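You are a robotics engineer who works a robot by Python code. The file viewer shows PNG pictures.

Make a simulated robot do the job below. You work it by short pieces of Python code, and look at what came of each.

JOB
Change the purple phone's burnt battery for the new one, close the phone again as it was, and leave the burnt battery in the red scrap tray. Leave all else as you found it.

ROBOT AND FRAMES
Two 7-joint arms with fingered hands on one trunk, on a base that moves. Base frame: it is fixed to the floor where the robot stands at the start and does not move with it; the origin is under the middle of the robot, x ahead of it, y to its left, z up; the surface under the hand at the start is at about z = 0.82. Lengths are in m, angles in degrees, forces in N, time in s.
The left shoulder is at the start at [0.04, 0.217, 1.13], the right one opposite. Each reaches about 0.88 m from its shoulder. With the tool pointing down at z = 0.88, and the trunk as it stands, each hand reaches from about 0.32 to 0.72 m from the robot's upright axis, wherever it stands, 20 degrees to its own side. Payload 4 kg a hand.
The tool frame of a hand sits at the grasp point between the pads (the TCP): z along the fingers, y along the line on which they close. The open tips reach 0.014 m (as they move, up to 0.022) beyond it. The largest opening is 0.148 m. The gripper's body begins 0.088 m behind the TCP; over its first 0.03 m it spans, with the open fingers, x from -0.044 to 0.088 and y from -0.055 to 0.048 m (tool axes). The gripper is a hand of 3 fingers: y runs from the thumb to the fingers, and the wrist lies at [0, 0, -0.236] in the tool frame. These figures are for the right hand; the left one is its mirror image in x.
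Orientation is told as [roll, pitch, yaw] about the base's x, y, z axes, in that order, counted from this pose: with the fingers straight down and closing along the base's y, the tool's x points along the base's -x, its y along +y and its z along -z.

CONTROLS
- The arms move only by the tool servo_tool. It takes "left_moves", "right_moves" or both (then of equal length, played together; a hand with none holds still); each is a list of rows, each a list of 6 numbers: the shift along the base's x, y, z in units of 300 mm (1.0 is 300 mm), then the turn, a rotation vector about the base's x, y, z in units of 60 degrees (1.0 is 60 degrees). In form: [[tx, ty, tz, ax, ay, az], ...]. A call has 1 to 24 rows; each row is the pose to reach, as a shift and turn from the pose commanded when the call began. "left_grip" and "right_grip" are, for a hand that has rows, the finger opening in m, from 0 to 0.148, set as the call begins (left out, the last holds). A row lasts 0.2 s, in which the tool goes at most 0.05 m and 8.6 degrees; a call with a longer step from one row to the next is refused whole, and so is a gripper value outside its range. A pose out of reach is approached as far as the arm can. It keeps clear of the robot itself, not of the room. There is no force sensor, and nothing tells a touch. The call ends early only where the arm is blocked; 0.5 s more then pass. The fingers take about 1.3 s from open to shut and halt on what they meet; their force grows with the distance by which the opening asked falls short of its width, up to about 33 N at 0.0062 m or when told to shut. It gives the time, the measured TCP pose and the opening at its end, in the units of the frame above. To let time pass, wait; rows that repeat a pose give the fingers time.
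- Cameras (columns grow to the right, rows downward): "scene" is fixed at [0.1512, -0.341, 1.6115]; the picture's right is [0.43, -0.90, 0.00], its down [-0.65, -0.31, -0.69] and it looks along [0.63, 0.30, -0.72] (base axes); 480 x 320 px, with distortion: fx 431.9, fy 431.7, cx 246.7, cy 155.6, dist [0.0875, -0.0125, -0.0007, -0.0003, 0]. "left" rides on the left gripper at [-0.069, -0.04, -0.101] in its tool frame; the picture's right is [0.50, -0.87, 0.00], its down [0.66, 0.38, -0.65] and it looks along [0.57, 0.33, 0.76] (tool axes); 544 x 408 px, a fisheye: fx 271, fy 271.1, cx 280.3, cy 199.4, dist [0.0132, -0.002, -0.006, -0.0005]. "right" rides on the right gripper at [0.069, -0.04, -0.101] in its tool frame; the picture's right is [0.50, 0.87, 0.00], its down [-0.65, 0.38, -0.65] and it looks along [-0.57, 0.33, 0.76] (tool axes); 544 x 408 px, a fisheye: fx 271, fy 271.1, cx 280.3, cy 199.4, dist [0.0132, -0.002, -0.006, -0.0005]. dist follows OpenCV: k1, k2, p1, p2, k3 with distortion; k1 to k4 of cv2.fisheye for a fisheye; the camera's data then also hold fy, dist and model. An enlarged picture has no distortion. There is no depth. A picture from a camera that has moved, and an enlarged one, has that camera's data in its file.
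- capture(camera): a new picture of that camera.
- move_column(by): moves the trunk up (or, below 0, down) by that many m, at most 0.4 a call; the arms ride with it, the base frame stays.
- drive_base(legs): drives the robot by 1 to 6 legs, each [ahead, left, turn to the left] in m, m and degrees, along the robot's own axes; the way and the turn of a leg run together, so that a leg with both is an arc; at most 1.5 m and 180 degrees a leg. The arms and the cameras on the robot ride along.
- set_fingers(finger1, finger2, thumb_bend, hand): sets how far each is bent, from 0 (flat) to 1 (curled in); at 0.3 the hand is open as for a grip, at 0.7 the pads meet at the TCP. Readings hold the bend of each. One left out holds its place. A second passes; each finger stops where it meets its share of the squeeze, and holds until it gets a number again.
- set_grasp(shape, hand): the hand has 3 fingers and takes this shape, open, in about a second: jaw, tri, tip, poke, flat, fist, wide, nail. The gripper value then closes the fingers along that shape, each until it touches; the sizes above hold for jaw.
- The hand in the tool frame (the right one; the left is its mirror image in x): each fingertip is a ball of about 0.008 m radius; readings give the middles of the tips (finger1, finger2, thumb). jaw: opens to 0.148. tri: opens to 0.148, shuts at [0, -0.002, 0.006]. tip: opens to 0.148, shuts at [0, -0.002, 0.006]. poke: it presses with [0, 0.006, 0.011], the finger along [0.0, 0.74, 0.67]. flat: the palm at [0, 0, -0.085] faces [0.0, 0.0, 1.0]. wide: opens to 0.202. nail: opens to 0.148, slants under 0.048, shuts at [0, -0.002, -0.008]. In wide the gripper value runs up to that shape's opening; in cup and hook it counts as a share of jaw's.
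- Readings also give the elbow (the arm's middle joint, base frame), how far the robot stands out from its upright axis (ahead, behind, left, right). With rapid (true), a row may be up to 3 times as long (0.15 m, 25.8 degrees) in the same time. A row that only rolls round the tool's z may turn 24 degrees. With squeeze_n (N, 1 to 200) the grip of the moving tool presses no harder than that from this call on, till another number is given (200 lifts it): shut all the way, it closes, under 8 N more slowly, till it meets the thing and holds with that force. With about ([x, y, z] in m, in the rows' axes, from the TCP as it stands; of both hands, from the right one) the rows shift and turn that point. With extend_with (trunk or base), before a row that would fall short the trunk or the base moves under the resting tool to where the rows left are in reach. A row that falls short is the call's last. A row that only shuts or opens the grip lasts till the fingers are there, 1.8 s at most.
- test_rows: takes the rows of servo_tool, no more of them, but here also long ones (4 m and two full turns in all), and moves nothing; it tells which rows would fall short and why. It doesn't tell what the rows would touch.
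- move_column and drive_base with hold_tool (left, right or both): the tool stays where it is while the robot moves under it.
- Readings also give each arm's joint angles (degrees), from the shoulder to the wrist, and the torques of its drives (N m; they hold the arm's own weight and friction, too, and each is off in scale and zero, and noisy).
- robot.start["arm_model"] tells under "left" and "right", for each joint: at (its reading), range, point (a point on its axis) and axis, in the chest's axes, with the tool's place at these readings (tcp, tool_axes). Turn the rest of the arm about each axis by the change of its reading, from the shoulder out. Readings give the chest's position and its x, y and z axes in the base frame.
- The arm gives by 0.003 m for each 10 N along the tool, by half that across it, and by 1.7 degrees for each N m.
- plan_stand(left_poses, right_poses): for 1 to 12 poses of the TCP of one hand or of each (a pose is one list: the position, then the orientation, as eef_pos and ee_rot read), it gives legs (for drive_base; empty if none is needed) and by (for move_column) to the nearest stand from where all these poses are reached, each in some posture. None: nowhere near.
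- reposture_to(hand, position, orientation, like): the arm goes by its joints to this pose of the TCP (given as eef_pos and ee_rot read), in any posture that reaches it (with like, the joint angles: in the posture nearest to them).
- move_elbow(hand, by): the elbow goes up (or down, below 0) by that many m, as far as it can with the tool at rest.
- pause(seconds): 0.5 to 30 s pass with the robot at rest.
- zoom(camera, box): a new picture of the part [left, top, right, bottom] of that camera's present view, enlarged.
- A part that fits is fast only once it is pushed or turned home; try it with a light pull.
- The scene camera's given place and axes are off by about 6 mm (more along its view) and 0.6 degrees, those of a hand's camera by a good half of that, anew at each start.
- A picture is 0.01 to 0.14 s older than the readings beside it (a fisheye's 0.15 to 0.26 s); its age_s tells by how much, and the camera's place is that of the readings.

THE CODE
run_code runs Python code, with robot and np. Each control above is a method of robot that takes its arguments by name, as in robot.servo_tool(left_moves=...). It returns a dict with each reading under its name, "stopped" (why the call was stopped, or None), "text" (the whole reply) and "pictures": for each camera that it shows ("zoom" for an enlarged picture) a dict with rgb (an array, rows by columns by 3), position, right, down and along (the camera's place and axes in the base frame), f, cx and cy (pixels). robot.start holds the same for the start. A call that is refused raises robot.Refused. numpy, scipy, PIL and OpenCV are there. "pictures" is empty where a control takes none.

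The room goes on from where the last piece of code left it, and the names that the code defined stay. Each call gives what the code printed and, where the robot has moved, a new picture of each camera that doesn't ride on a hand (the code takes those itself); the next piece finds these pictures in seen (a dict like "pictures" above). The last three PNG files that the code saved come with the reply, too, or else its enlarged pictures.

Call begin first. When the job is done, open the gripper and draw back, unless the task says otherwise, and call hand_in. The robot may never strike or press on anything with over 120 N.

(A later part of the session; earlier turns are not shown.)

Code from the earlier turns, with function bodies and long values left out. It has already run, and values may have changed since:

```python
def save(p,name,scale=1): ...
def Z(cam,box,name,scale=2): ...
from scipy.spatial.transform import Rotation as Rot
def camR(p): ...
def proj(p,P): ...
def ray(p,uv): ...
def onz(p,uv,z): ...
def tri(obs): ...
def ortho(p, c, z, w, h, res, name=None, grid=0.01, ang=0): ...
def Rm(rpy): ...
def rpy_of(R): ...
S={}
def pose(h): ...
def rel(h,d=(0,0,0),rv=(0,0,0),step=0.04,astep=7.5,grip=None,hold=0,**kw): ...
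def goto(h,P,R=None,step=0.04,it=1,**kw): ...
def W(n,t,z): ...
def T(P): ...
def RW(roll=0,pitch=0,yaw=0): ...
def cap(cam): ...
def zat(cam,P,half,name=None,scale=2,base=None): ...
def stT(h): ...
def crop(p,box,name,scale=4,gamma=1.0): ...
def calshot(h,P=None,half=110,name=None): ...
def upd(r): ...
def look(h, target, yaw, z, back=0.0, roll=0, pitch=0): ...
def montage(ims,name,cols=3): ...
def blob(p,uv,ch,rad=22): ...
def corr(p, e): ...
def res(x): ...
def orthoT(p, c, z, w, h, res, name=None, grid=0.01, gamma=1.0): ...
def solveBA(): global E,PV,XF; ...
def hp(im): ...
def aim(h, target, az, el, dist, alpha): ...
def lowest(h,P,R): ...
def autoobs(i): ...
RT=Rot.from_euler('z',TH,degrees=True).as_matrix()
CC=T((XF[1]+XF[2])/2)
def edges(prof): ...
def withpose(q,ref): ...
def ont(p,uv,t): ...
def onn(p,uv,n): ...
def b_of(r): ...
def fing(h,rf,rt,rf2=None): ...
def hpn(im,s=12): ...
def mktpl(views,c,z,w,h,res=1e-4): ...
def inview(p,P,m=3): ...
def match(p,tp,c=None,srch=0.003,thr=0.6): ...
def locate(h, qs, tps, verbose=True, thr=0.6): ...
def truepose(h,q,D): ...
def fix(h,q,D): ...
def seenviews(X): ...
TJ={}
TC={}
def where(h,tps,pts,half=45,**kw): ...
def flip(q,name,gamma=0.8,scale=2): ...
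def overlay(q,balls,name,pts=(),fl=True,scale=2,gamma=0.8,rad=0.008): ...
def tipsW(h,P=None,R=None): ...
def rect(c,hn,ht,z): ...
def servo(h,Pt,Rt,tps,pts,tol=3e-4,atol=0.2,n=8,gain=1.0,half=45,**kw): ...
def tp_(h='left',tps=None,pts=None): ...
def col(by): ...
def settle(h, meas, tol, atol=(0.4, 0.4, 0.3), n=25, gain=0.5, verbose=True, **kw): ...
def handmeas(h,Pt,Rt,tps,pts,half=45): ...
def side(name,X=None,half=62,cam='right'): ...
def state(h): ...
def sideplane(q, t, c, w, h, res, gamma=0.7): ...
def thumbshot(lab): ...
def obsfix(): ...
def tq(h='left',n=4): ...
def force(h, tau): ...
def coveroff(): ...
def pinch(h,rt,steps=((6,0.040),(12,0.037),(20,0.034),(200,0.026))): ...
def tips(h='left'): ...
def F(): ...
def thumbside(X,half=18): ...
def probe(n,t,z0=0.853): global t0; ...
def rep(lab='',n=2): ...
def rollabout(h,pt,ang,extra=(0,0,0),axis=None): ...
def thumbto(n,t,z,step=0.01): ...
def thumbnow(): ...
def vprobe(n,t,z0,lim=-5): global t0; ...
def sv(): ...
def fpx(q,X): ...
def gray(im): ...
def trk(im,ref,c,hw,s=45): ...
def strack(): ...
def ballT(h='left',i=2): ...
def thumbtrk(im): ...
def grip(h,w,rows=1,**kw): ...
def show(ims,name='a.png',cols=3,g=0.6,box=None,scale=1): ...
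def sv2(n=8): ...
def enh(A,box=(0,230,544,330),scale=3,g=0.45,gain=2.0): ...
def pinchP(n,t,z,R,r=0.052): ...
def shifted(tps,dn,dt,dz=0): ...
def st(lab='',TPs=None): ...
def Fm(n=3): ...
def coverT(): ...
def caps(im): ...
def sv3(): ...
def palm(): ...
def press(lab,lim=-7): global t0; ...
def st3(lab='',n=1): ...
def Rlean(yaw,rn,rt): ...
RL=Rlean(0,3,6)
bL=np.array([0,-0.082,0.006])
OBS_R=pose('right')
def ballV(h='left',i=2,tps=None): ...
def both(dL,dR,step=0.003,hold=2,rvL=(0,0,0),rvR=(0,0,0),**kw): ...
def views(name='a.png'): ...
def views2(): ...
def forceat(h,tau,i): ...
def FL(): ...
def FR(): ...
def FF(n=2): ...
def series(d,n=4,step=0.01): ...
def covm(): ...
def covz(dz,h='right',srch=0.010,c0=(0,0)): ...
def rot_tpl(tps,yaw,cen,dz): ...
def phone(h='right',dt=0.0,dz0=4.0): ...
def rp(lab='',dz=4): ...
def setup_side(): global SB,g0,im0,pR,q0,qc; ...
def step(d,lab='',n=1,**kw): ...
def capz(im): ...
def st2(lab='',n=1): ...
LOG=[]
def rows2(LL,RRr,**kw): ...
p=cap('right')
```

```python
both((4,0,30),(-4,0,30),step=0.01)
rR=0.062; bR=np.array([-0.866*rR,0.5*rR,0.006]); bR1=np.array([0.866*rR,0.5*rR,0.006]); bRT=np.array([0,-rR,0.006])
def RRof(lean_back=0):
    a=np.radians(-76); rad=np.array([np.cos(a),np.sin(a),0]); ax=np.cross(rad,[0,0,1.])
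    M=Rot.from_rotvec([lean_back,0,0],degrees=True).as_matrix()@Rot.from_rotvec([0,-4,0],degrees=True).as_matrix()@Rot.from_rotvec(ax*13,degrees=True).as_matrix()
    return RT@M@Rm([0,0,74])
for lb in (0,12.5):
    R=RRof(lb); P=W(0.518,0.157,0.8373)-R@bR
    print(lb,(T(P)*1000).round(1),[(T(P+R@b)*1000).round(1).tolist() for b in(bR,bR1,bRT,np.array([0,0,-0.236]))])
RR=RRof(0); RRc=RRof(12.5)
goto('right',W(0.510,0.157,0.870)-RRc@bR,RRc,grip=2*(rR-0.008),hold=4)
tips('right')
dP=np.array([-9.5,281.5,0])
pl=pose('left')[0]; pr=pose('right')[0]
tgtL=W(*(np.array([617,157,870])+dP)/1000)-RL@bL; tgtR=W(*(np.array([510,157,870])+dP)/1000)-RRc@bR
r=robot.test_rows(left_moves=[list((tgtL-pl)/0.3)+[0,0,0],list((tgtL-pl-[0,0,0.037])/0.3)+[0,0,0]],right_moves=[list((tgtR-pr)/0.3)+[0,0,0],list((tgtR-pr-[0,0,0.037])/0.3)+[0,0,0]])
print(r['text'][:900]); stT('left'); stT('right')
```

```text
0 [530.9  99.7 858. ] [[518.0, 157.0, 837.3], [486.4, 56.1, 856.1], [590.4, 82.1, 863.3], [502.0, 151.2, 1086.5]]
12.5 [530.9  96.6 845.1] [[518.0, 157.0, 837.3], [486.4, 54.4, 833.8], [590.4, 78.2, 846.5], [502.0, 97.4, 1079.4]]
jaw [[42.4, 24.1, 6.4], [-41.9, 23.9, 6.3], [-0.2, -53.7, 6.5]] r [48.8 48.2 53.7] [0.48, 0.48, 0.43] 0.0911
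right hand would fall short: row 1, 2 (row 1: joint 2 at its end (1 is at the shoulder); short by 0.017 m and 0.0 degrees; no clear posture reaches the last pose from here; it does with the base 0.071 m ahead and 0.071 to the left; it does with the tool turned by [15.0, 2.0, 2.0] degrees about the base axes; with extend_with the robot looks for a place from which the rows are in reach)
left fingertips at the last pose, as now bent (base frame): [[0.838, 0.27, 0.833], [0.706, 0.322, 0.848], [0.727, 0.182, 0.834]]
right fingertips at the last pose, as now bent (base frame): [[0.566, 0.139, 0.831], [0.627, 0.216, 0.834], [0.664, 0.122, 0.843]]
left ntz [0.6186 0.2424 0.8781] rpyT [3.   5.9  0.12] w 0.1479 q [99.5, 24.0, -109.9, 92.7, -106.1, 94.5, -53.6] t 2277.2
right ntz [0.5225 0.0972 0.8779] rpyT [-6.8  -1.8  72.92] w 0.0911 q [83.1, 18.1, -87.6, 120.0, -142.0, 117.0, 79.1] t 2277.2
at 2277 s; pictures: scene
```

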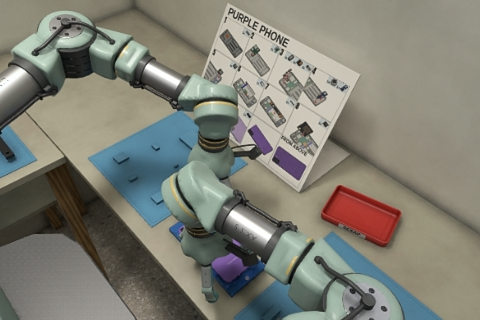

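```python
upd(robot.pause(seconds=1)); tips('right')
r=upd(robot.drive_base(legs=[[0,0.11,0]])); print(S['robot x, y, heading'],T(np.array(list(S['robot x, y, heading'][:2])+[0])))
pl=pose('left')[0]; pr=pose('right')[0]; Rl=pose('left')[1]; Rr=pose('right')[1]
def row(h,P,R):
    p,Rc=pose(h); return [float(x) for x in list((P-p)/0.3)+list(Rot.from_matrix(R@Rc.T).as_rotvec(degrees=True)/60)]
def PLb(b,R=None): return W(*np.array(b)/1000)-(RL if R is None else R)@bL
def PRb(b,R): return W(*np.array(b)/1000)-R@bR
r=robot.test_rows(left_moves=[row('left',PLb((608,157,837)),RL),row('left',PLb((598.5,438.5,870)),RL),row('left',PLb((598.5,438.5,833)),RL)],
                  right_moves=[row('right',PRb((518,157,837),RR),RR),row('right',PRb((508.5,438.5,870),RRc),RRc),row('right',PRb((508.5,438.5,833),RRc),RRc)])
print(r['text'][:700]); stT('left'); stT('right')
```

```text
jaw [[52.6, 31.2, 5.9], [-52.9, 30.7, 6.4], [0.0, -63.0, 6.7]] r [61.2 61.2 63. ] [0.41, 0.41, 0.42] 0.1057
[0.1967, 0.1703, -21.4] [0.1197 0.231  0.    ]
every row is in reach
left fingertips at the last pose, as now bent (base frame): [[0.829, 0.273, 0.832], [0.697, 0.324, 0.846], [0.717, 0.185, 0.832]]
right fingertips at the last pose, as now bent (base frame): [[0.567, 0.134, 0.83], [0.633, 0.216, 0.834], [0.672, 0.117, 0.843]]
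left ntz [0.6194 0.3524 0.8788] rpyT [ 2.9   6.   -0.18] w 0.1479 q [99.5, 24.0, -109.9, 92.7, -106.1, 94.5, -53.6] t 2280.2
right ntz [0.522  0.2092 0.8769] rpyT [-6.8  -1.6  72.72] w 0.1057 q [83.1, 18.1, -87.6, 119.9, -142.0, 117.0, 79.1] t 2280.2
at 2280 s; pictures: scene
```

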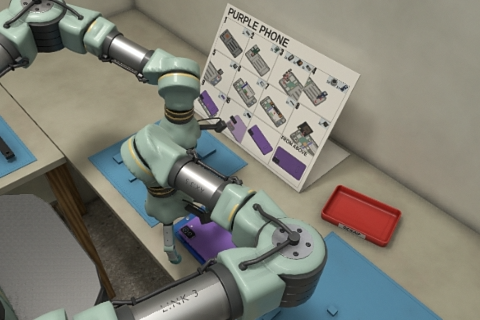

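```python
def goto2(PLt,RLt,PRt,RRt,step=0.012,astep=3.0,hold=2,ease=True,**kw):
    a=np.array(row('left',PLt,RLt)); b=np.array(row('right',PRt,RRt))
    n=max(1,int(np.ceil(max(np.linalg.norm(a[:3]),np.linalg.norm(b[:3]))*0.3/step)),int(np.ceil(max(np.linalg.norm(a[3:]),np.linalg.norm(b[3:]))*60/astep)))
    s=np.arange(1,n+1)/n
    if ease and n>3: s=0.5*s+0.5*(1-np.cos(np.pi*s))/2
    s0=0; i=0
    while i<n:
        ch=list(s[i:i+24-hold]); i+=len(ch); ch+= [ch[-1]]*hold
        r=upd(robot.servo_tool(left_moves=[[float(x) for x in a*(k-s0)] for k in ch],right_moves=[[float(x) for x in b*(k-s0)] for k in ch],**kw)); s0=ch[-1]
        if r.get('stopped'): break
    return r
goto2(PLb((603,438.5,870)),RL,PRb((504,438.5,870),RRc),RRc,step=0.02)
pr_=cap('right'); pl_=cap('left')
orthoT(corr(pr_,E['right']),(0.570,0.435),0.8305,0.26,0.17,0.00025,'a.png')
orthoT(corr(pl_,E['left']),(0.570,0.435),0.8305,0.26,0.17,0.00025,'b.png')
goto2(PLb((603,438.5,836)),RL,PRb((504,438.5,838),RRc),RRc,step=0.008)
t0Lp=tq('left',3).mean(0); t0Rp=tq('right',3).mean(0)
print(ballT('left').round(1),[(T(x)*1000).round(1).tolist() for x in tipsW('right')],[(T(x)*1000).round(1).tolist() for x in tipsW('left')])
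stT('left'); stT('right')
```

```text
[601.5 439.4 836.3] [[474.0, 336.0, 835.2], [504.9, 436.8, 838.8], [578.6, 358.9, 848.0]] [[672.2, 562.1, 836.4], [530.8, 561.6, 851.4], [601.5, 439.4, 836.3]]
left ntz [0.6023 0.5205 0.8472] rpyT [3.1  5.9  0.32] w 0.1479 q [100.2, 45.5, -116.7, 98.8, -110.0, 90.6, -66.4] t 2287.1
right ntz [0.518  0.3772 0.8469] rpyT [-7.1  -2.2  73.22] w 0.1057 q [80.5, -8.4, -90.9, 93.9, -144.0, 113.3, 81.8] t 2287.1
at 2287 s; pictures: scene, a.png, b.png
```

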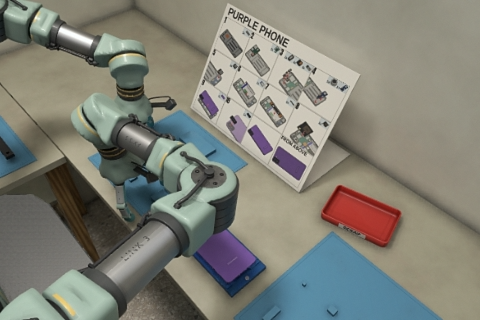

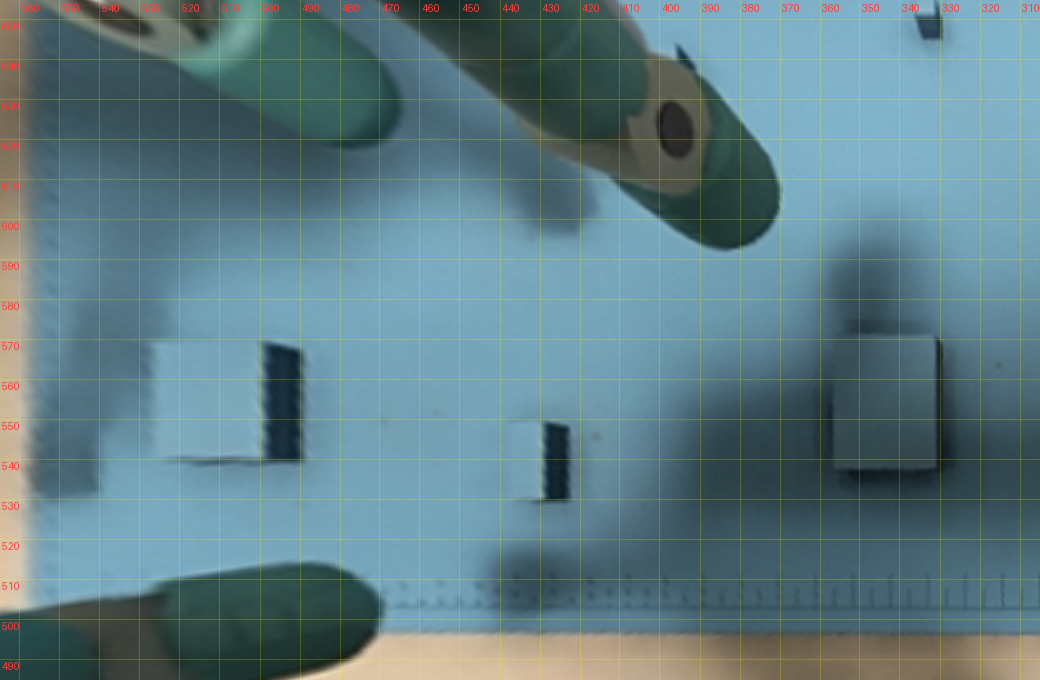

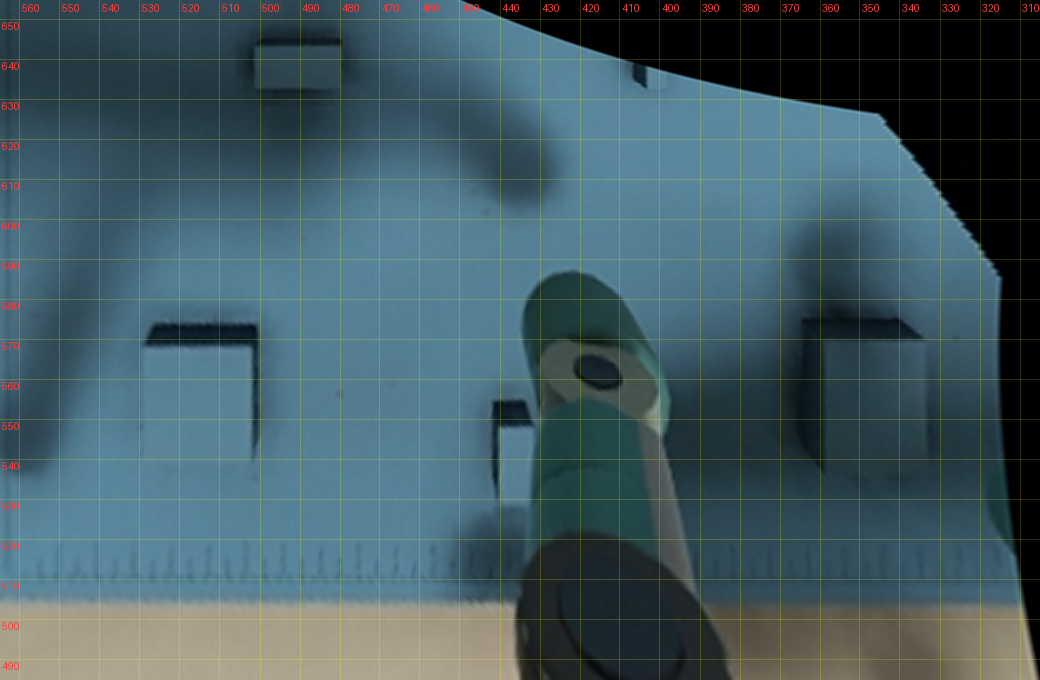

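```python
goto2(PLb((606,438.5,872)),RL,PRb((504,438.5,872),RRc),RRc,step=0.01)
goto2(PLb((615,156.5,872)),RL,PRb((511,156.5,872),RR),RR,step=0.02)
goto2(PLb((614,156.5,843)),RL,PRb((512,156.5,843),RR),RR,step=0.008)
upd(robot.pause(seconds=0.5))
TP=dict(TJ,**shifted(TC,0.5,-1.0))
P,R,D,p,qs=where('right',TJ,XF,thr=0.5); print(phone(dz0=0)); flip(p,'b.png')
goto2(PLb((613.5,156.5,837.5)),RL,PRb((513,156.5,837.3),RR),RR,step=0.003)
t0L=tq('left',3).mean(0); t0R=tq('right',3).mean(0)
rp(dz=0)
def pinch2(N,tt=156.5,zl=836.5,zr=836.2,nmax=18,fz=-1.5,verbose=False):
    for k in range(nmax):
        a,b=FF(1); bl=ballT('left'); br=ballT('right',1)
        if verbose: print(k,'L',a.round(1),'R',b.round(1),bl.round(1),br.round(1))
        if (b[0]-a[0])/2>N and min(b[0],-a[0])>0.75*N: break
        e=(a[0]+b[0])*0.25
        both((-0.8-e,np.clip(tt-bl[1],-1,1)*0.3,-0.5 if a[2]>fz and bl[2]>zl else 0),(0.8-e,np.clip(tt-br[1],-1,1)*0.3,-0.5 if b[2]>fz and br[2]>zr else 0))
pinch2(5.0,verbose=True)
rp(dz=0); show(views2(),cols=2,g=0.65)
```

```text
locate right [('SL', 0.69), ('SL', 0.7), ('SR', 0.67)] rms mm 0.007
true [524.22  99.58 863.75] [-10.49  10.15  72.65] read [524.4  99.8 863. ]
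{'flash': [0.04, -0.64], 'logo': [1.13, -1.43]}
 2299.5 L [-0.1  0.4  1.1] R [ 0.2 -1.   0.6] [614.6 156.5 836.7] [514.  157.3 838.5] n,dz {'flash': [0.04, -0.73], 'logo': [1.07, -1.32]}
0 L [0.2 0.3 0.8] R [-0.3 -0.3  1.2] [614.6 156.6 836.8] [513.  157.2 837.5]
1 L [-0.1  0.4  0.7] R [ 1.  -0.6 -2.1] [611.6 157.4 835.8] [513.2 157.  838.7]
2 L [-0.3 -0.2 -0.4] R [ 0.1 -0.7  0.5] [611.7 156.6 835.7] [515.7 156.3 837.8]
3 L [-0.4  0.   0.3] R [-0.   0.  -1.9] [611.2 156.9 836.2] [514.6 155.6 837.9]
4 L [-0.4 -0.3 -0.6] R [ 0.1  0.7 -1. ] [609.6 157.2 837.8] [515.1 156.3 839.1]
5 L [-0.6 -0.1 -1.2] R [ 1.   1.1 -2.8] [609.2 156.1 838.4] [515.9 157.9 840.1]
6 L [-1.7 -0.4 -3.2] R [ 1.2  0.5 -1.6] [609.2 155.2 836.3] [515.7 158.3 838.8]
7 L [-2.   0.2 -2.2] R [ 1.9 -0.2 -2.2] [608.2 155.2 835.9] [516.2 158.3 839.1]
8 L [-2.1 -0.1 -2.3] R [ 2.8 -1.  -1.9] [607.3 155.9 836.5] [517.5 156.3 837.8]
9 L [-3.1 -0.1 -2.2] R [ 3.3 -0.8 -1.3] [607.4 156.1 836.4] [518.  156.1 839.3]
10 L [-4.   0.4 -2.4] R [ 4.2 -0.7 -4.3] [609.1 157.  837.6] [518.3 156.2 838.2]
11 L [-5.3  1.3 -1.5] R [ 4.6  0.1 -3. ] [608.1 156.5 836.9] [519.  155.8 839.2]
12 L [-6.   0.7 -2.4] R [ 5.7 -0.  -3.9] [607.9 156.4 836.7] [517.9 155.9 838.6]
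 2316.7 L [-6.2  1.2 -1.9] R [ 5.7  0.5 -4.2] [608.1 156.5 835.6] [518.7 156.2 839.8] n,dz {'flash': [-1.05, -0.6], 'logo': [-0.55, -1.17]}
at 2317 s; pictures: scene, b.png, a.png
```

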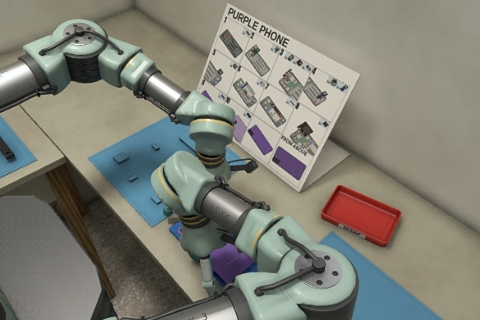

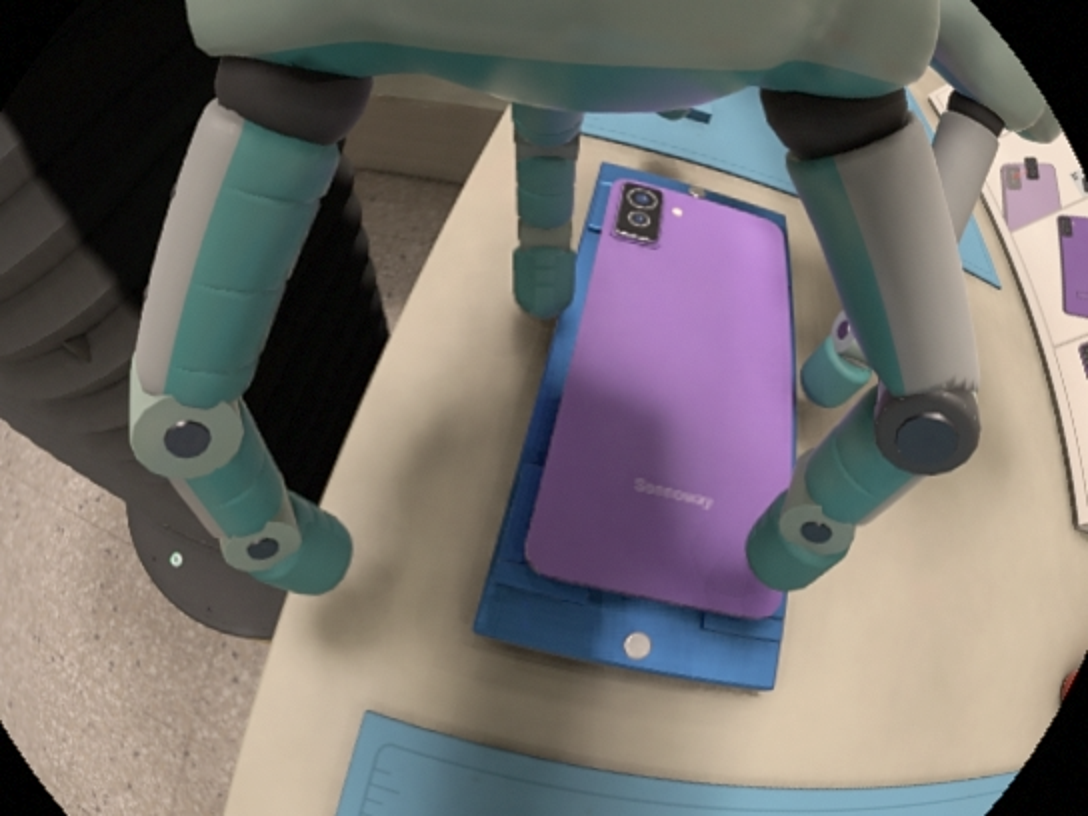

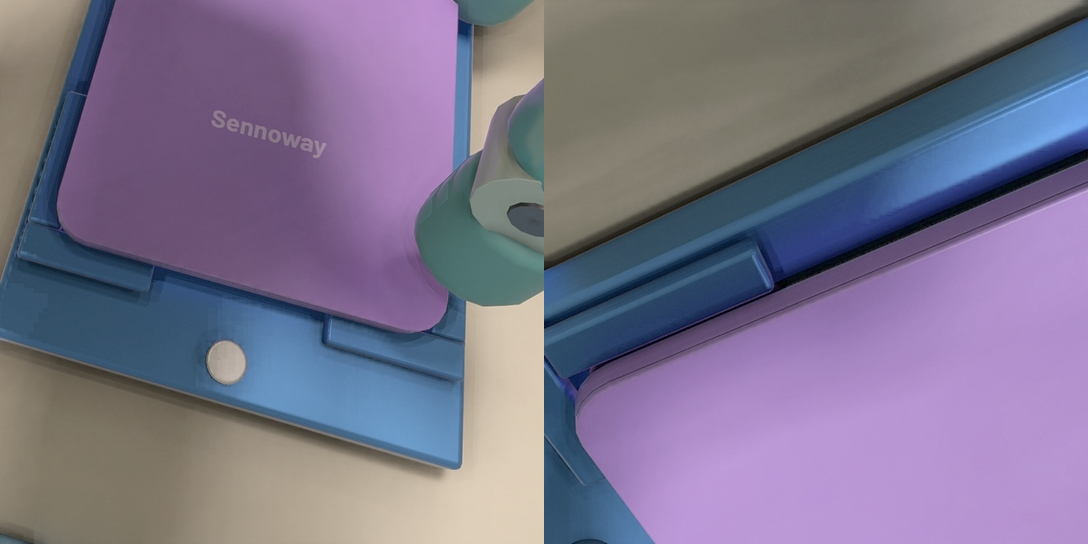

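```python
both((0.3,0,1.2),(0.3,0,1.6)); rp(dz=0)
for k in range(3):
    both((0,0,1.5),(0,0,1.5)); a,b=rp(dz=2+k)
def views3():
    q1=zat('right',W(0.560,0.125,0.840),110); q2=zat('left',W(0.602,0.185,0.838),90)
    return [np.asarray(q1['rgb'])[::-1,::-1],np.asarray(q2['rgb'])]
show(views3(),cols=2,g=0.65)
```

```text
2318.5 L [-6.2  1.2 -0.6] R [ 6.9 -0.6 -1. ] [608.1 156.1 836.2] [518.1 156.7 838.7] n,dz {'flash': [-0.46, -1.72], 'logo': [-0.28, -1.52]}
 2319.7 L [-6.3  0.8 -0.1] R [ 6.1 -0.3  1.4] [607.8 157.9 839.2] [519.1 157.6 840.9] n,dz {'flash': [-0.34, 0.29], 'logo': [-0.19, 1.13]}
 2321.0 L [-5.9  0.5  0.6] R [ 5.6 -0.3  0.4] [607.7 156.4 839.9] [519.2 156.6 840.5] n,dz {'flash': [-0.89, 0.41], 'logo': [0.12, 1.07]}
 2322.3 L [-5.4  0.7 -0.3] R [ 5.5 -0.6  0.9] [608.2 157.4 840.6] [520.5 156.7 841.9] n,dz {'flash': [-1.1, 1.96], 'logo': [0.01, 2.55]}
at 2322 s; pictures: scene, a.png
```

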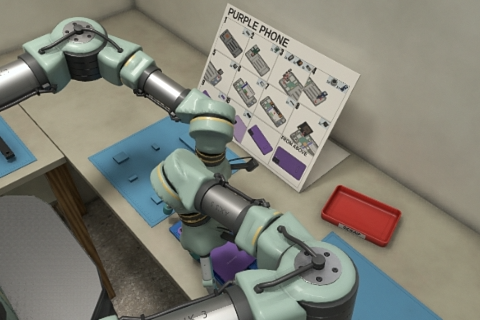

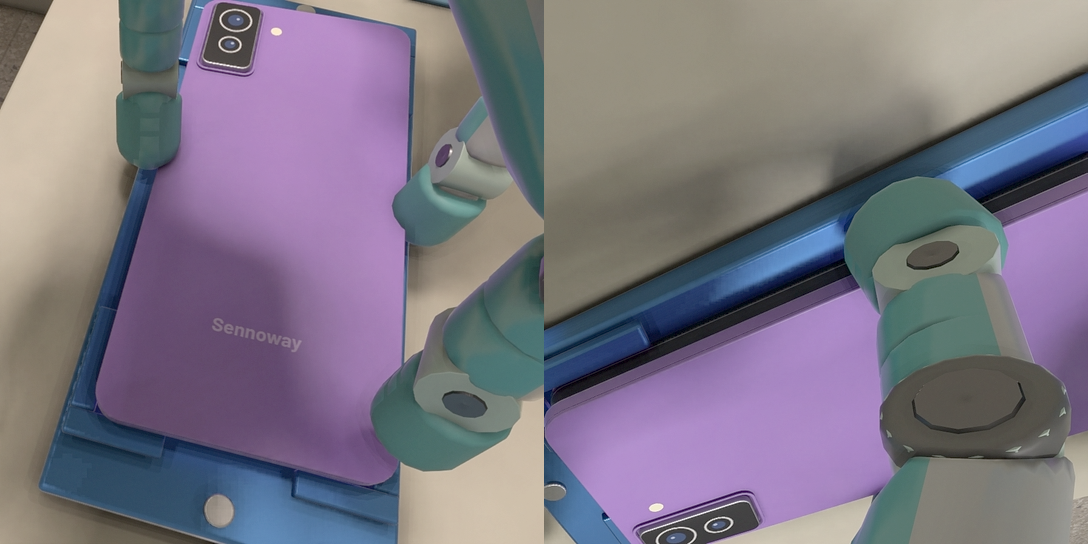

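```python
def bothrot(dL,dR,rn,**kw):
    R=pose('right')[1]; dRm=Rot.from_rotvec(RT@np.array([rn,0,0.]),degrees=True).as_matrix()
    comp=T(R@bR-dRm@R@bR)*1000
    return both(dL,np.array(dR)+comp,rvR=(rn,0,0),**kw)
def tipsT(h): return [(T(x)*1000).round(1).tolist() for x in tipsW(h)]
for k in range(4):
    bothrot((0,0,1.8),(0,0,1.8),2.8,step=0.002); a,b=rp(dz=5+2*k); print('   ',tipsT('right'))
show(views3(),cols=2,g=0.65)
```

```text
2323.7 L [-5.1  0.9 -0.1] R [ 5.5 -0.1  2. ] [606.5 159.1 842.6] [518.7 155.  844.3] n,dz {'flash': [-2.58, 2.83], 'logo': [0.23, 2.26]}
    [[489.0, 54.8, 858.0], [518.7, 155.0, 844.3], [593.6, 80.6, 865.1]]
 2325.4 L [-4.8  0.5 -0.4] R [ 5.4 -0.4  1.3] [607.7 156.6 844.7] [519.4 154.1 846.5] n,dz {'flash': [-1.95, 7.51], 'logo': [0.27, 2.91]}
    [[489.3, 52.9, 855.9], [519.4, 154.1, 846.5], [593.9, 77.6, 864.4]]
 2327.1 L [-5.   0.6  0.4] R [5.3 0.2 1.5] [608.4 156.7 846.1] [520.  156.1 847.4] n,dz {'flash': [-0.62, 10.71], 'logo': [-0.05, 4.03]}
    [[490.2, 53.9, 851.4], [520.0, 156.1, 847.4], [594.8, 78.6, 861.4]]
 2328.6 L [-5.2  0.8 -0.2] R [5.8 0.8 1.2] [608.9 157.1 848.3] [519.3 154.  850.3] n,dz {'flash': [-1.08, 12.99]}
    [[488.9, 53.3, 849.8], [519.3, 154.0, 850.3], [593.7, 77.0, 860.2]]
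at 2329 s; pictures: scene, a.png
```

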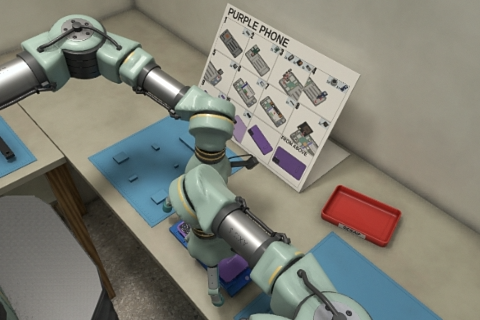

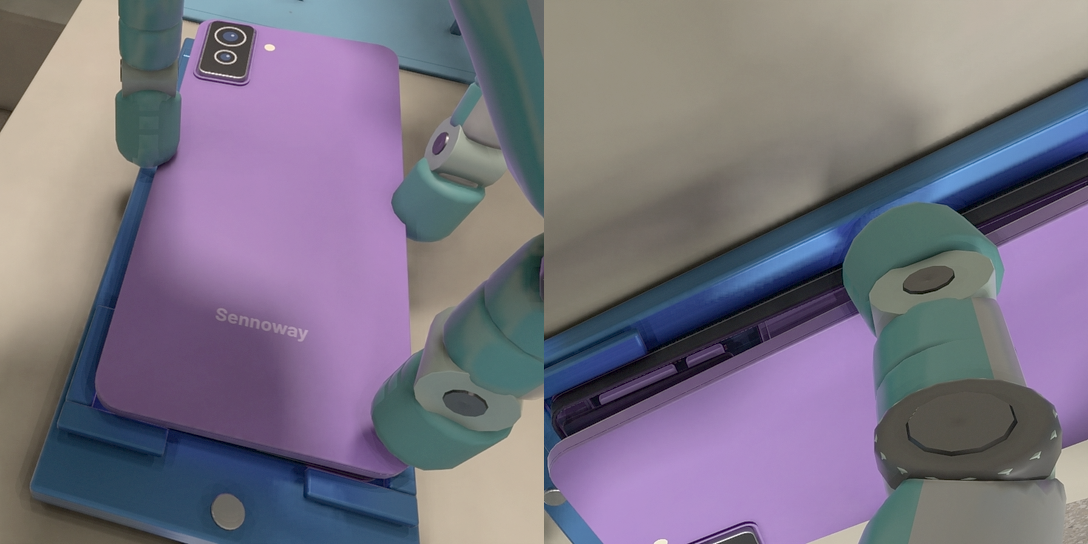

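```python
both((0,0,3),(0,0,3)); rp(dz=12)
both((0,0,4),(0,0,4)); rp(dz=14)
show(views3(),cols=2,g=0.65)
zat('scene',W(0.5635,0.150,0.845),60,'b.png')
```

```text
2330.2 L [-5.5  0.8 -0.1] R [5.7 1.3 1.9] [608.3 157.5 851.6] [519.2 157.  853.1] n,dz {}
 2331.6 L [-5.5  0.9 -0.7] R [6.  1.8 2.1] [607.  155.8 855.9] [517.1 154.4 855.6] n,dz {}
at 2332 s; pictures: scene, a.png, b.png
```

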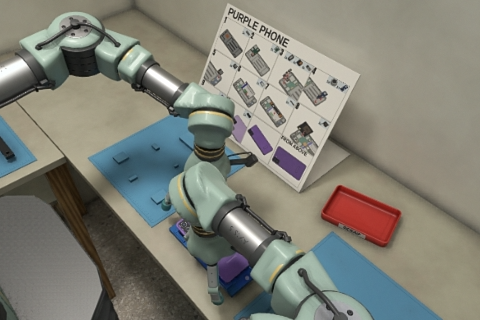

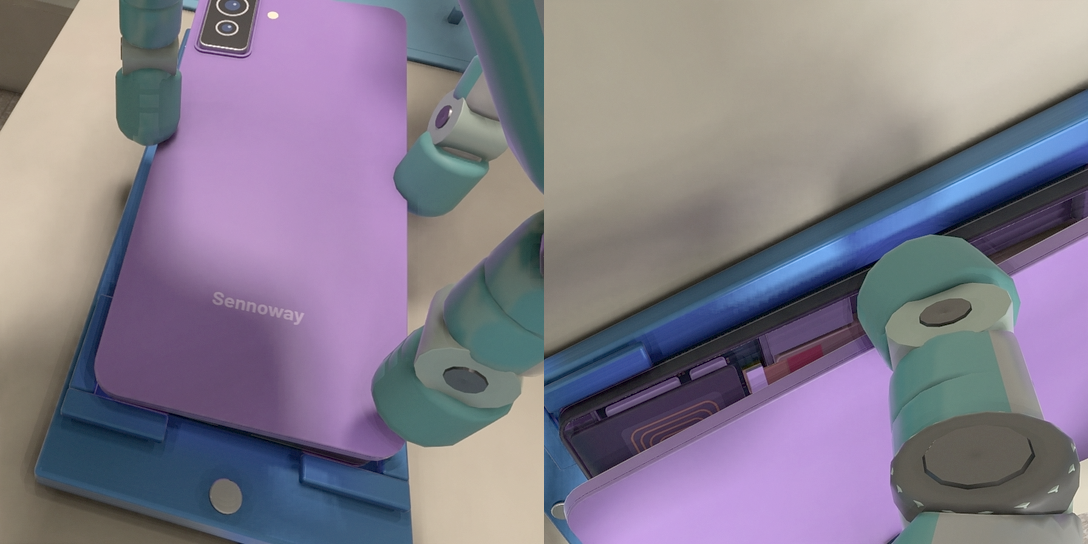

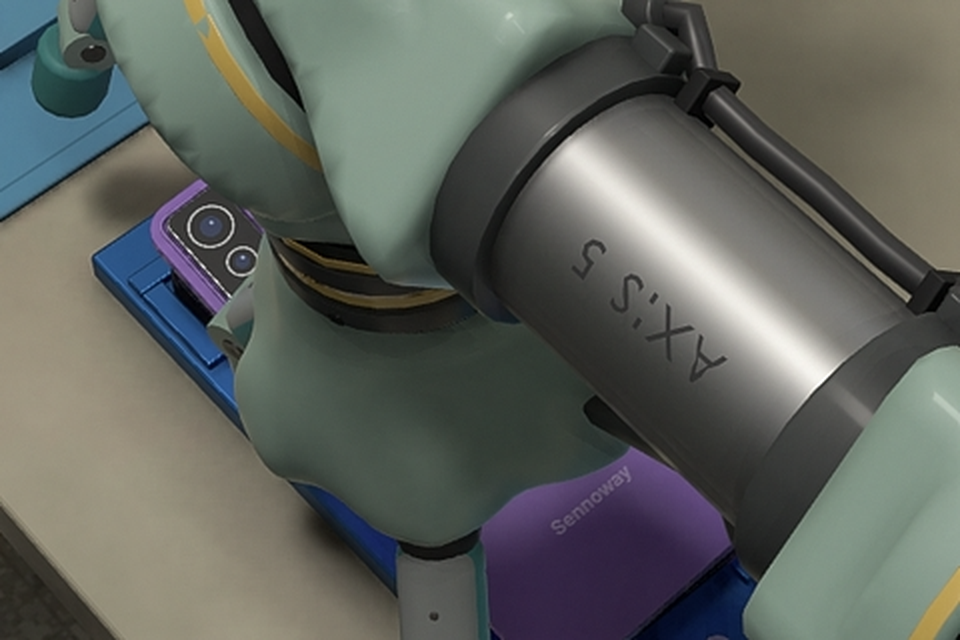

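```python
both((0,-1.0,0),(0,-1.3,0)); rp(dz=14)
both((0,-0.7,2),(0,-0.9,2)); rp(dz=14)
show(views3(),cols=2,g=0.65)
q1=zat('right',W(0.560,0.075,0.838),75); q2=zat('right',W(0.522,0.156,0.853),34)
show([np.asarray(q1['rgb'])[::-1,::-1],np.asarray(q2['rgb'])[::-1,::-1]],'b.png',cols=2,g=0.6)
```

```text
2333.2 L [-4.6  0.8 -0. ] R [5.5 0.9 1.8] [607.7 157.4 854.3] [518.8 154.  856.4] n,dz {}
 2334.8 L [-5.5  0.4  0.1] R [5.8 0.2 1.3] [607.1 156.8 857.5] [519.5 154.3 857. ] n,dz {'logo': [0.26, 9.95]}
at 2335 s; pictures: scene, a.png, b.png
```

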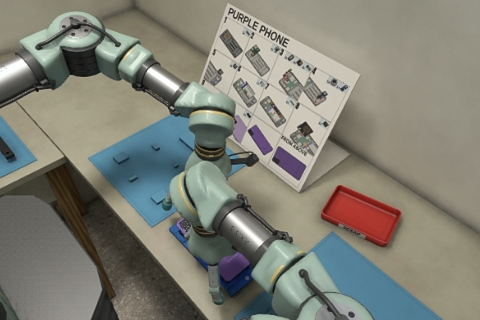

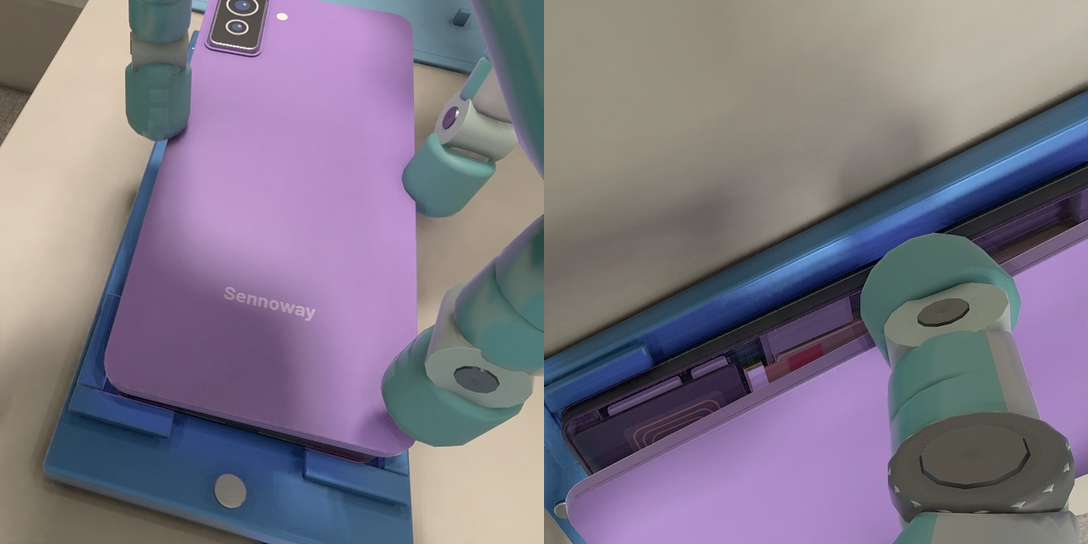

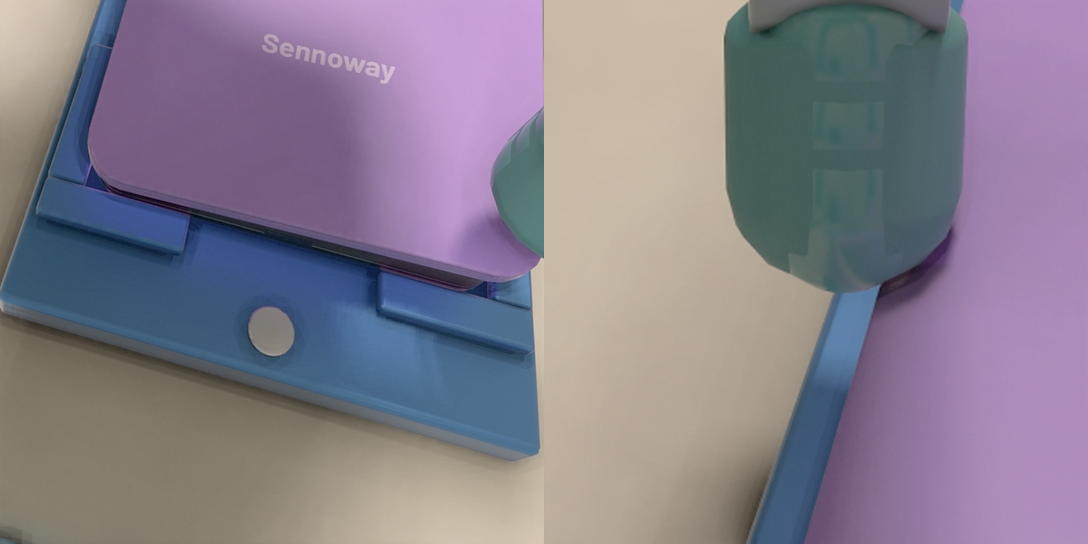

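```python
both((0,1.6,-1),(0,-1.6,2),step=0.002); both((0,1.6,-1),(0,-1.6,1),step=0.002); rp(dz=12)
VA=views3()
for k in range(9):
    both((0,0,-1.8),(0,0,-1.8)); a,b=rp(dz=5)
    if a[2]+b[2]<-1.2 or ballT('left')[2]<840.3: break
VB=views3()
show(VA+VB,cols=2,g=0.65)
```

```text
2337.6 L [-5.8 -0.3 -0.6] R [6.  0.8 0.9] [607.8 159.5 856.6] [520.  150.2 860.5] n,dz {}
 2338.9 L [-5.4 -0.4 -0.3] R [5.6 0.7 0.9] [609.2 159.9 853.2] [518.6 150.4 858.1] n,dz {}
 2340.9 L [-5.7 -0.2 -0. ] R [5.8 0.8 1.1] [607.8 159.8 851.4] [518.6 150.7 857.4] n,dz {}
 2342.0 L [-5.4 -0.2 -0.2] R [5.7 0.9 1.1] [608.2 160.8 848.2] [518.8 149.7 854.2] n,dz {}
 2343.9 L [-5.2 -0.1 -0.3] R [5.5 0.8 0.8] [607.8 158.9 848.9] [518.7 150.5 852.7] n,dz {}
 2345.8 L [-5.3 -0.2  0.3] R [5.5 0.8 0.6] [608.4 159.9 845.8] [519.5 151.8 853. ] n,dz {}
 2347.5 L [-5.6  0.1  0.6] R [5.9 0.7 1.1] [605.4 160.6 844. ] [519.4 149.1 850.8] n,dz {'flash': [-8.89, 7.54]}
 2348.9 L [-5.6 -0.3 -0.9] R [5.5 0.8 1. ] [606.3 160.1 842. ] [518.6 150.7 848.7] n,dz {'flash': [-7.23, 3.67]}
 2350.2 L [-5.2 -0.5 -0.7] R [ 5.4  0.9 -0. ] [607.1 160.1 841.2] [519.  151.  846.6] n,dz {'flash': [-7.19, 2.46]}
 2351.5 L [-5.4 -0.9 -1.3] R [ 6.   0.6 -2.2] [606.  159.2 840.2] [519.8 149.8 845.7] n,dz {'flash': [-6.94, 1.87]}
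at 2352 s; pictures: scene, a.png
```

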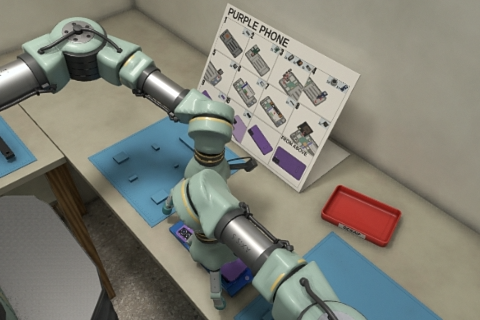

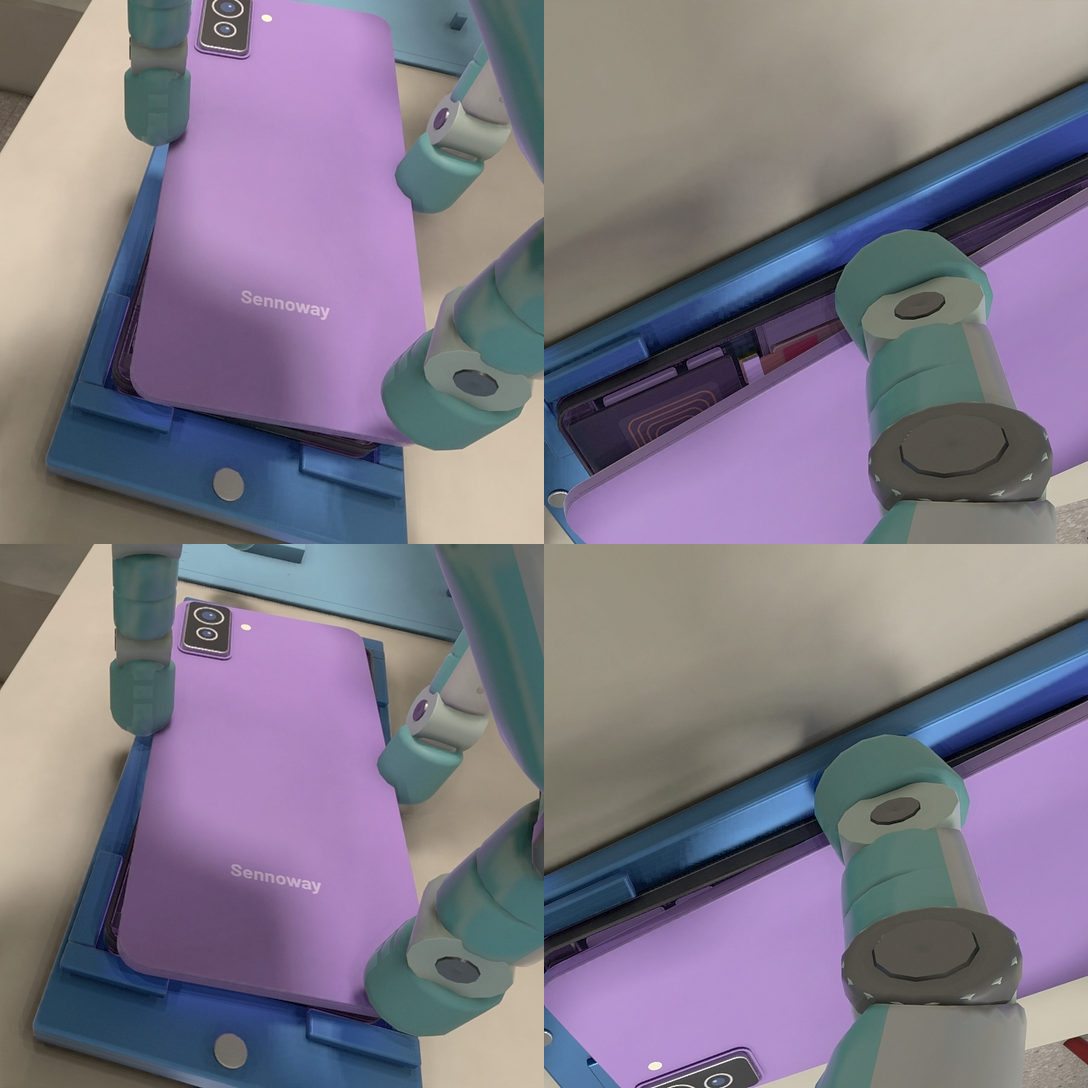

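```python
both((0,0,0.5),(0,0,0.8))
for k in range(3): both((1.8,0,0),(-1.8,0,0))
both((4,0,0),(-4,0,0)); rp(dz=3)
both((3,0,35),(-3,0,35),step=0.01)
rel('right',W(0,-0.07,0.02),grip=0.148)
goto('right',OBS_R[0],OBS_R[1],hold=2); upd(robot.pause(seconds=0.5))
im=setup_side()
Rq=RW(-7.5,0,5)
Pq=pinchP(0.5635,0.152,0.8395,Rq)
goto('left',Pq+np.array([0,0,0.04]),Rq,hold=2,grip=0.112); upd(robot.pause(seconds=0.5))
P,R,D,p,qs=where('left',TJ,XF,thr=0.5)
orthoT(fix('left',p,D),(0.5635,0.1535),0.8425,0.22,0.13,0.0002,'b.png')
im=sv()[1]; show([im],cols=1,box=(0,60,544,360),scale=2)
```

```text
2357.1 L [0.3 0.3 0.1] R [-0.   0.4  0.3] [613.7 158.2 840.6] [513.2 151.3 847. ] n,dz {'flash': [-6.11, 0.55]}
jig shift px [-6.21  2.27]
locate left [('SL', 0.8), ('SL', 0.81), ('SR', 0.78)] rms mm 0.023
true [562.37 127.09 887.89] [-7.67  0.3   5.12] read [564.1 126.5 888.2]
at 2364 s; pictures: scene, b.png, a.png
```

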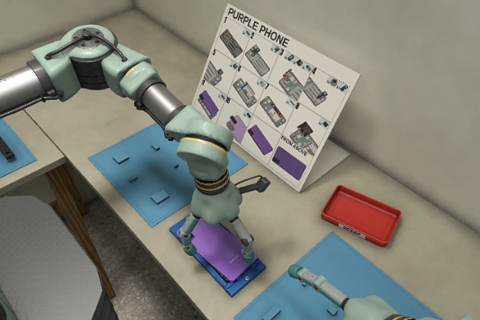

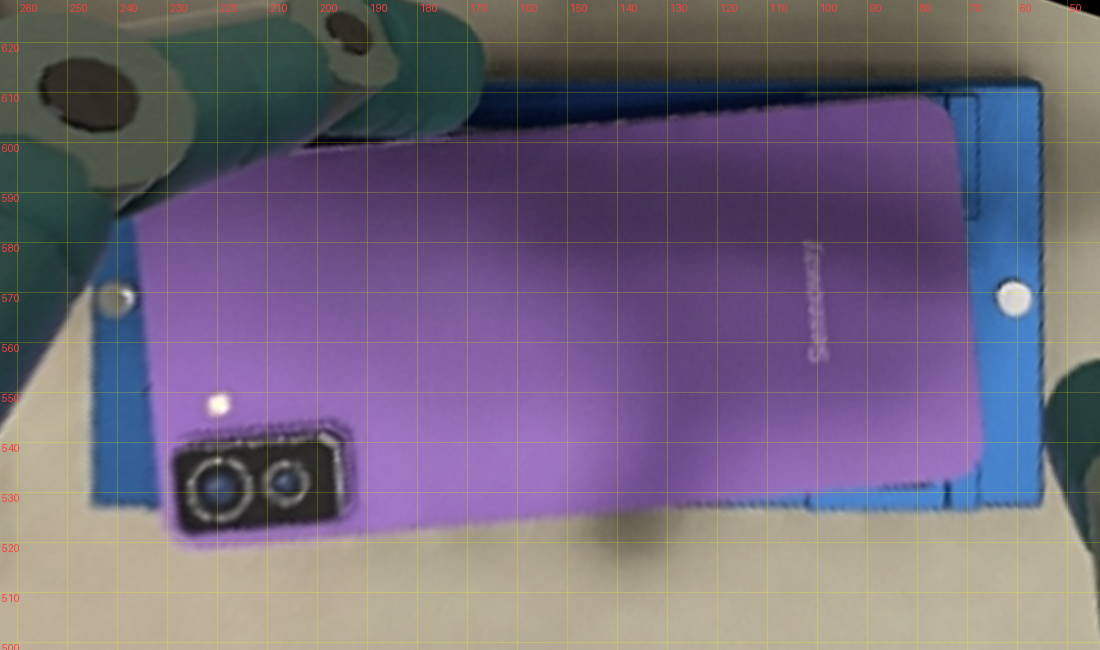

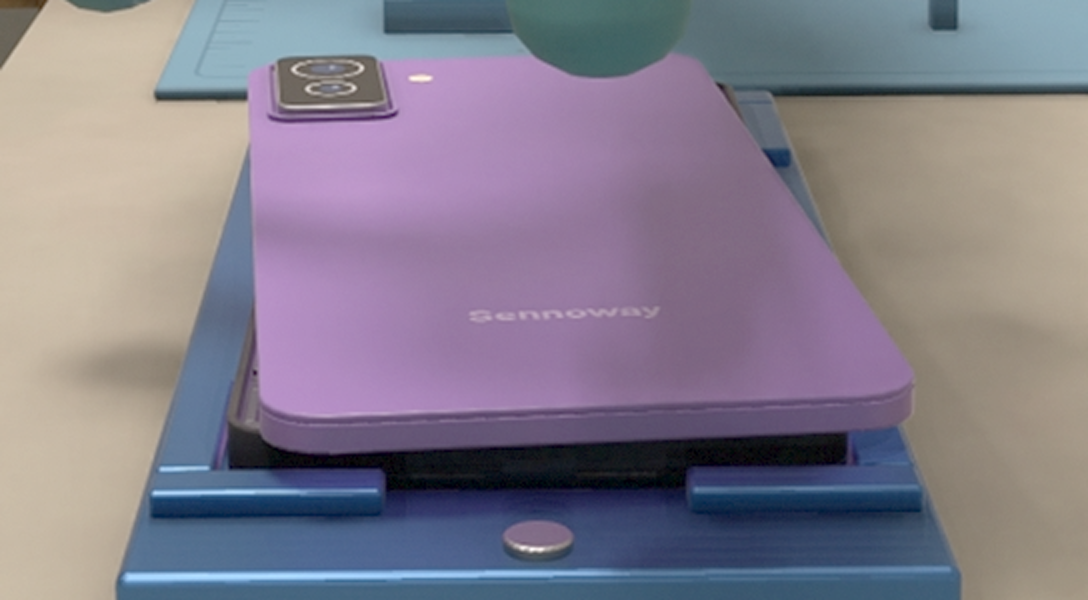

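```python
def findcover(h,z,cen0,yaw0,D=None,verbose=True):
    tp0=rot_tpl(TC,yaw0,cen0,(z-0.8392)*1000)
    p=cap(h); Xs=[W(*v['c']) for v in tp0.values()]+[XF[1],XF[2]]
    qs=[zat(h,X,45,base=p) for X in Xs if inview(p,X,8)]
    if D is None: D=locate(h,qs,TJ,verbose=False,thr=0.5)
    o={}
    for q in qs:
        for k,tp in tp0.items():
            m=match(fix(h,q,D),tp,srch=0.006,thr=0.5)
            if m: o[k]=m[0]
    if len(o)<2: print('findcover',o); return None
    d=(o['flash']-o['logo'])[:2]; d0=(TC['flash']['c']-TC['logo']['c'])[:2]
    yaw=np.degrees(np.arctan2(d[1],d[0])-np.arctan2(d0[1],d0[0])); a=np.radians(yaw)
    cen=o['logo'][:2]+(CC[1]-TC['logo']['c'][1])*np.array([-np.sin(a),np.cos(a)])
    if verbose: print('cover',(cen*1000).round(2),'yaw %.2f'%yaw,'scale %.4f'%(np.linalg.norm(d)/np.linalg.norm(d0)))
    return cen,yaw
cen,yaw=findcover('left',0.8424,(0.5635,0.1514),5.0)
TP=dict(TJ,**rot_tpl(TC,yaw,cen,3.2)); XFc=[W(*TP[k]['c']) for k in('flash','logo','SR')]
Rq=RW(-9,0,yaw); a=np.radians(yaw); pc=cen-0.0015*np.array([-np.sin(a),np.cos(a)])
Pq=pinchP(pc[0],pc[1],0.8398,Rq)
goto('left',Pq+np.array([0,0,0.005]),Rq,step=0.008,hold=2,grip=0.106)
ok,ex=settle('left',handmeas('left',Pq,Rq,TP,XFc),np.array([0.0007,0.0012,0.0004]),atol=(0.5,0.4,0.6),gain=0.35,n=25)
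t0=t0L=tq('left',3).mean(0)
def st2(lab='',n=1):
    f=Fm(n); im=sv()[1]; LOG.append(im); tt=np.array(S['left_fingertips'])*1000
    print(lab,'tcp',(T(pose('left')[0])*1000).round(1),'hs %.1f'%((tt[1,0]-tt[0,0])/2),'w',S['left_grip_width'],'F',f.round(1))
    return f
LOG=[]
grip('left',0.097,squeeze_n=6); st2('97')
grip('left',0.092); st2('92')
grip('left',0.086); st2('86')
for k in range(3):
    rel('left',(0,0,0.002),step=0.003,hold=1); st2('up%d'%k)
show(LOG[-4:],cols=2,box=(0,40,544,340))
```

```text
cover [563.09 151.78] yaw 5.27 scale 0.9999
0 err [-0.82  0.58 -5.93] [-0.02 -0.03  0.22] 
3 err [ 0.58 -0.84 -0.18] [-0.21 -0.07 -0.2 ] OK
97 tcp [566.4 125.4 849.1] hs 49.1 w 0.0978 F [ 0.3 -0.2 -0.7]
92 tcp [566.2 124.9 849.6] hs 47.5 w 0.0937 F [-0.5  1.   1.2]
86 tcp [566.  125.  849.8] hs 45.1 w 0.0867 F [ 0.1  0.4 -0.2]
up0 tcp [566.5 125.3 851.3] hs 45.0 w 0.0873 F [ 0.2 -0.1 -1.3]
up1 tcp [567.4 124.6 853.3] hs 44.9 w 0.0866 F [-0.1  0.3  0. ]
up2 tcp [564.9 124.9 854.6] hs 45.0 w 0.0858 F [ 0.1 -0.3 -0.8]
at 2381 s; pictures: scene, a.png
```

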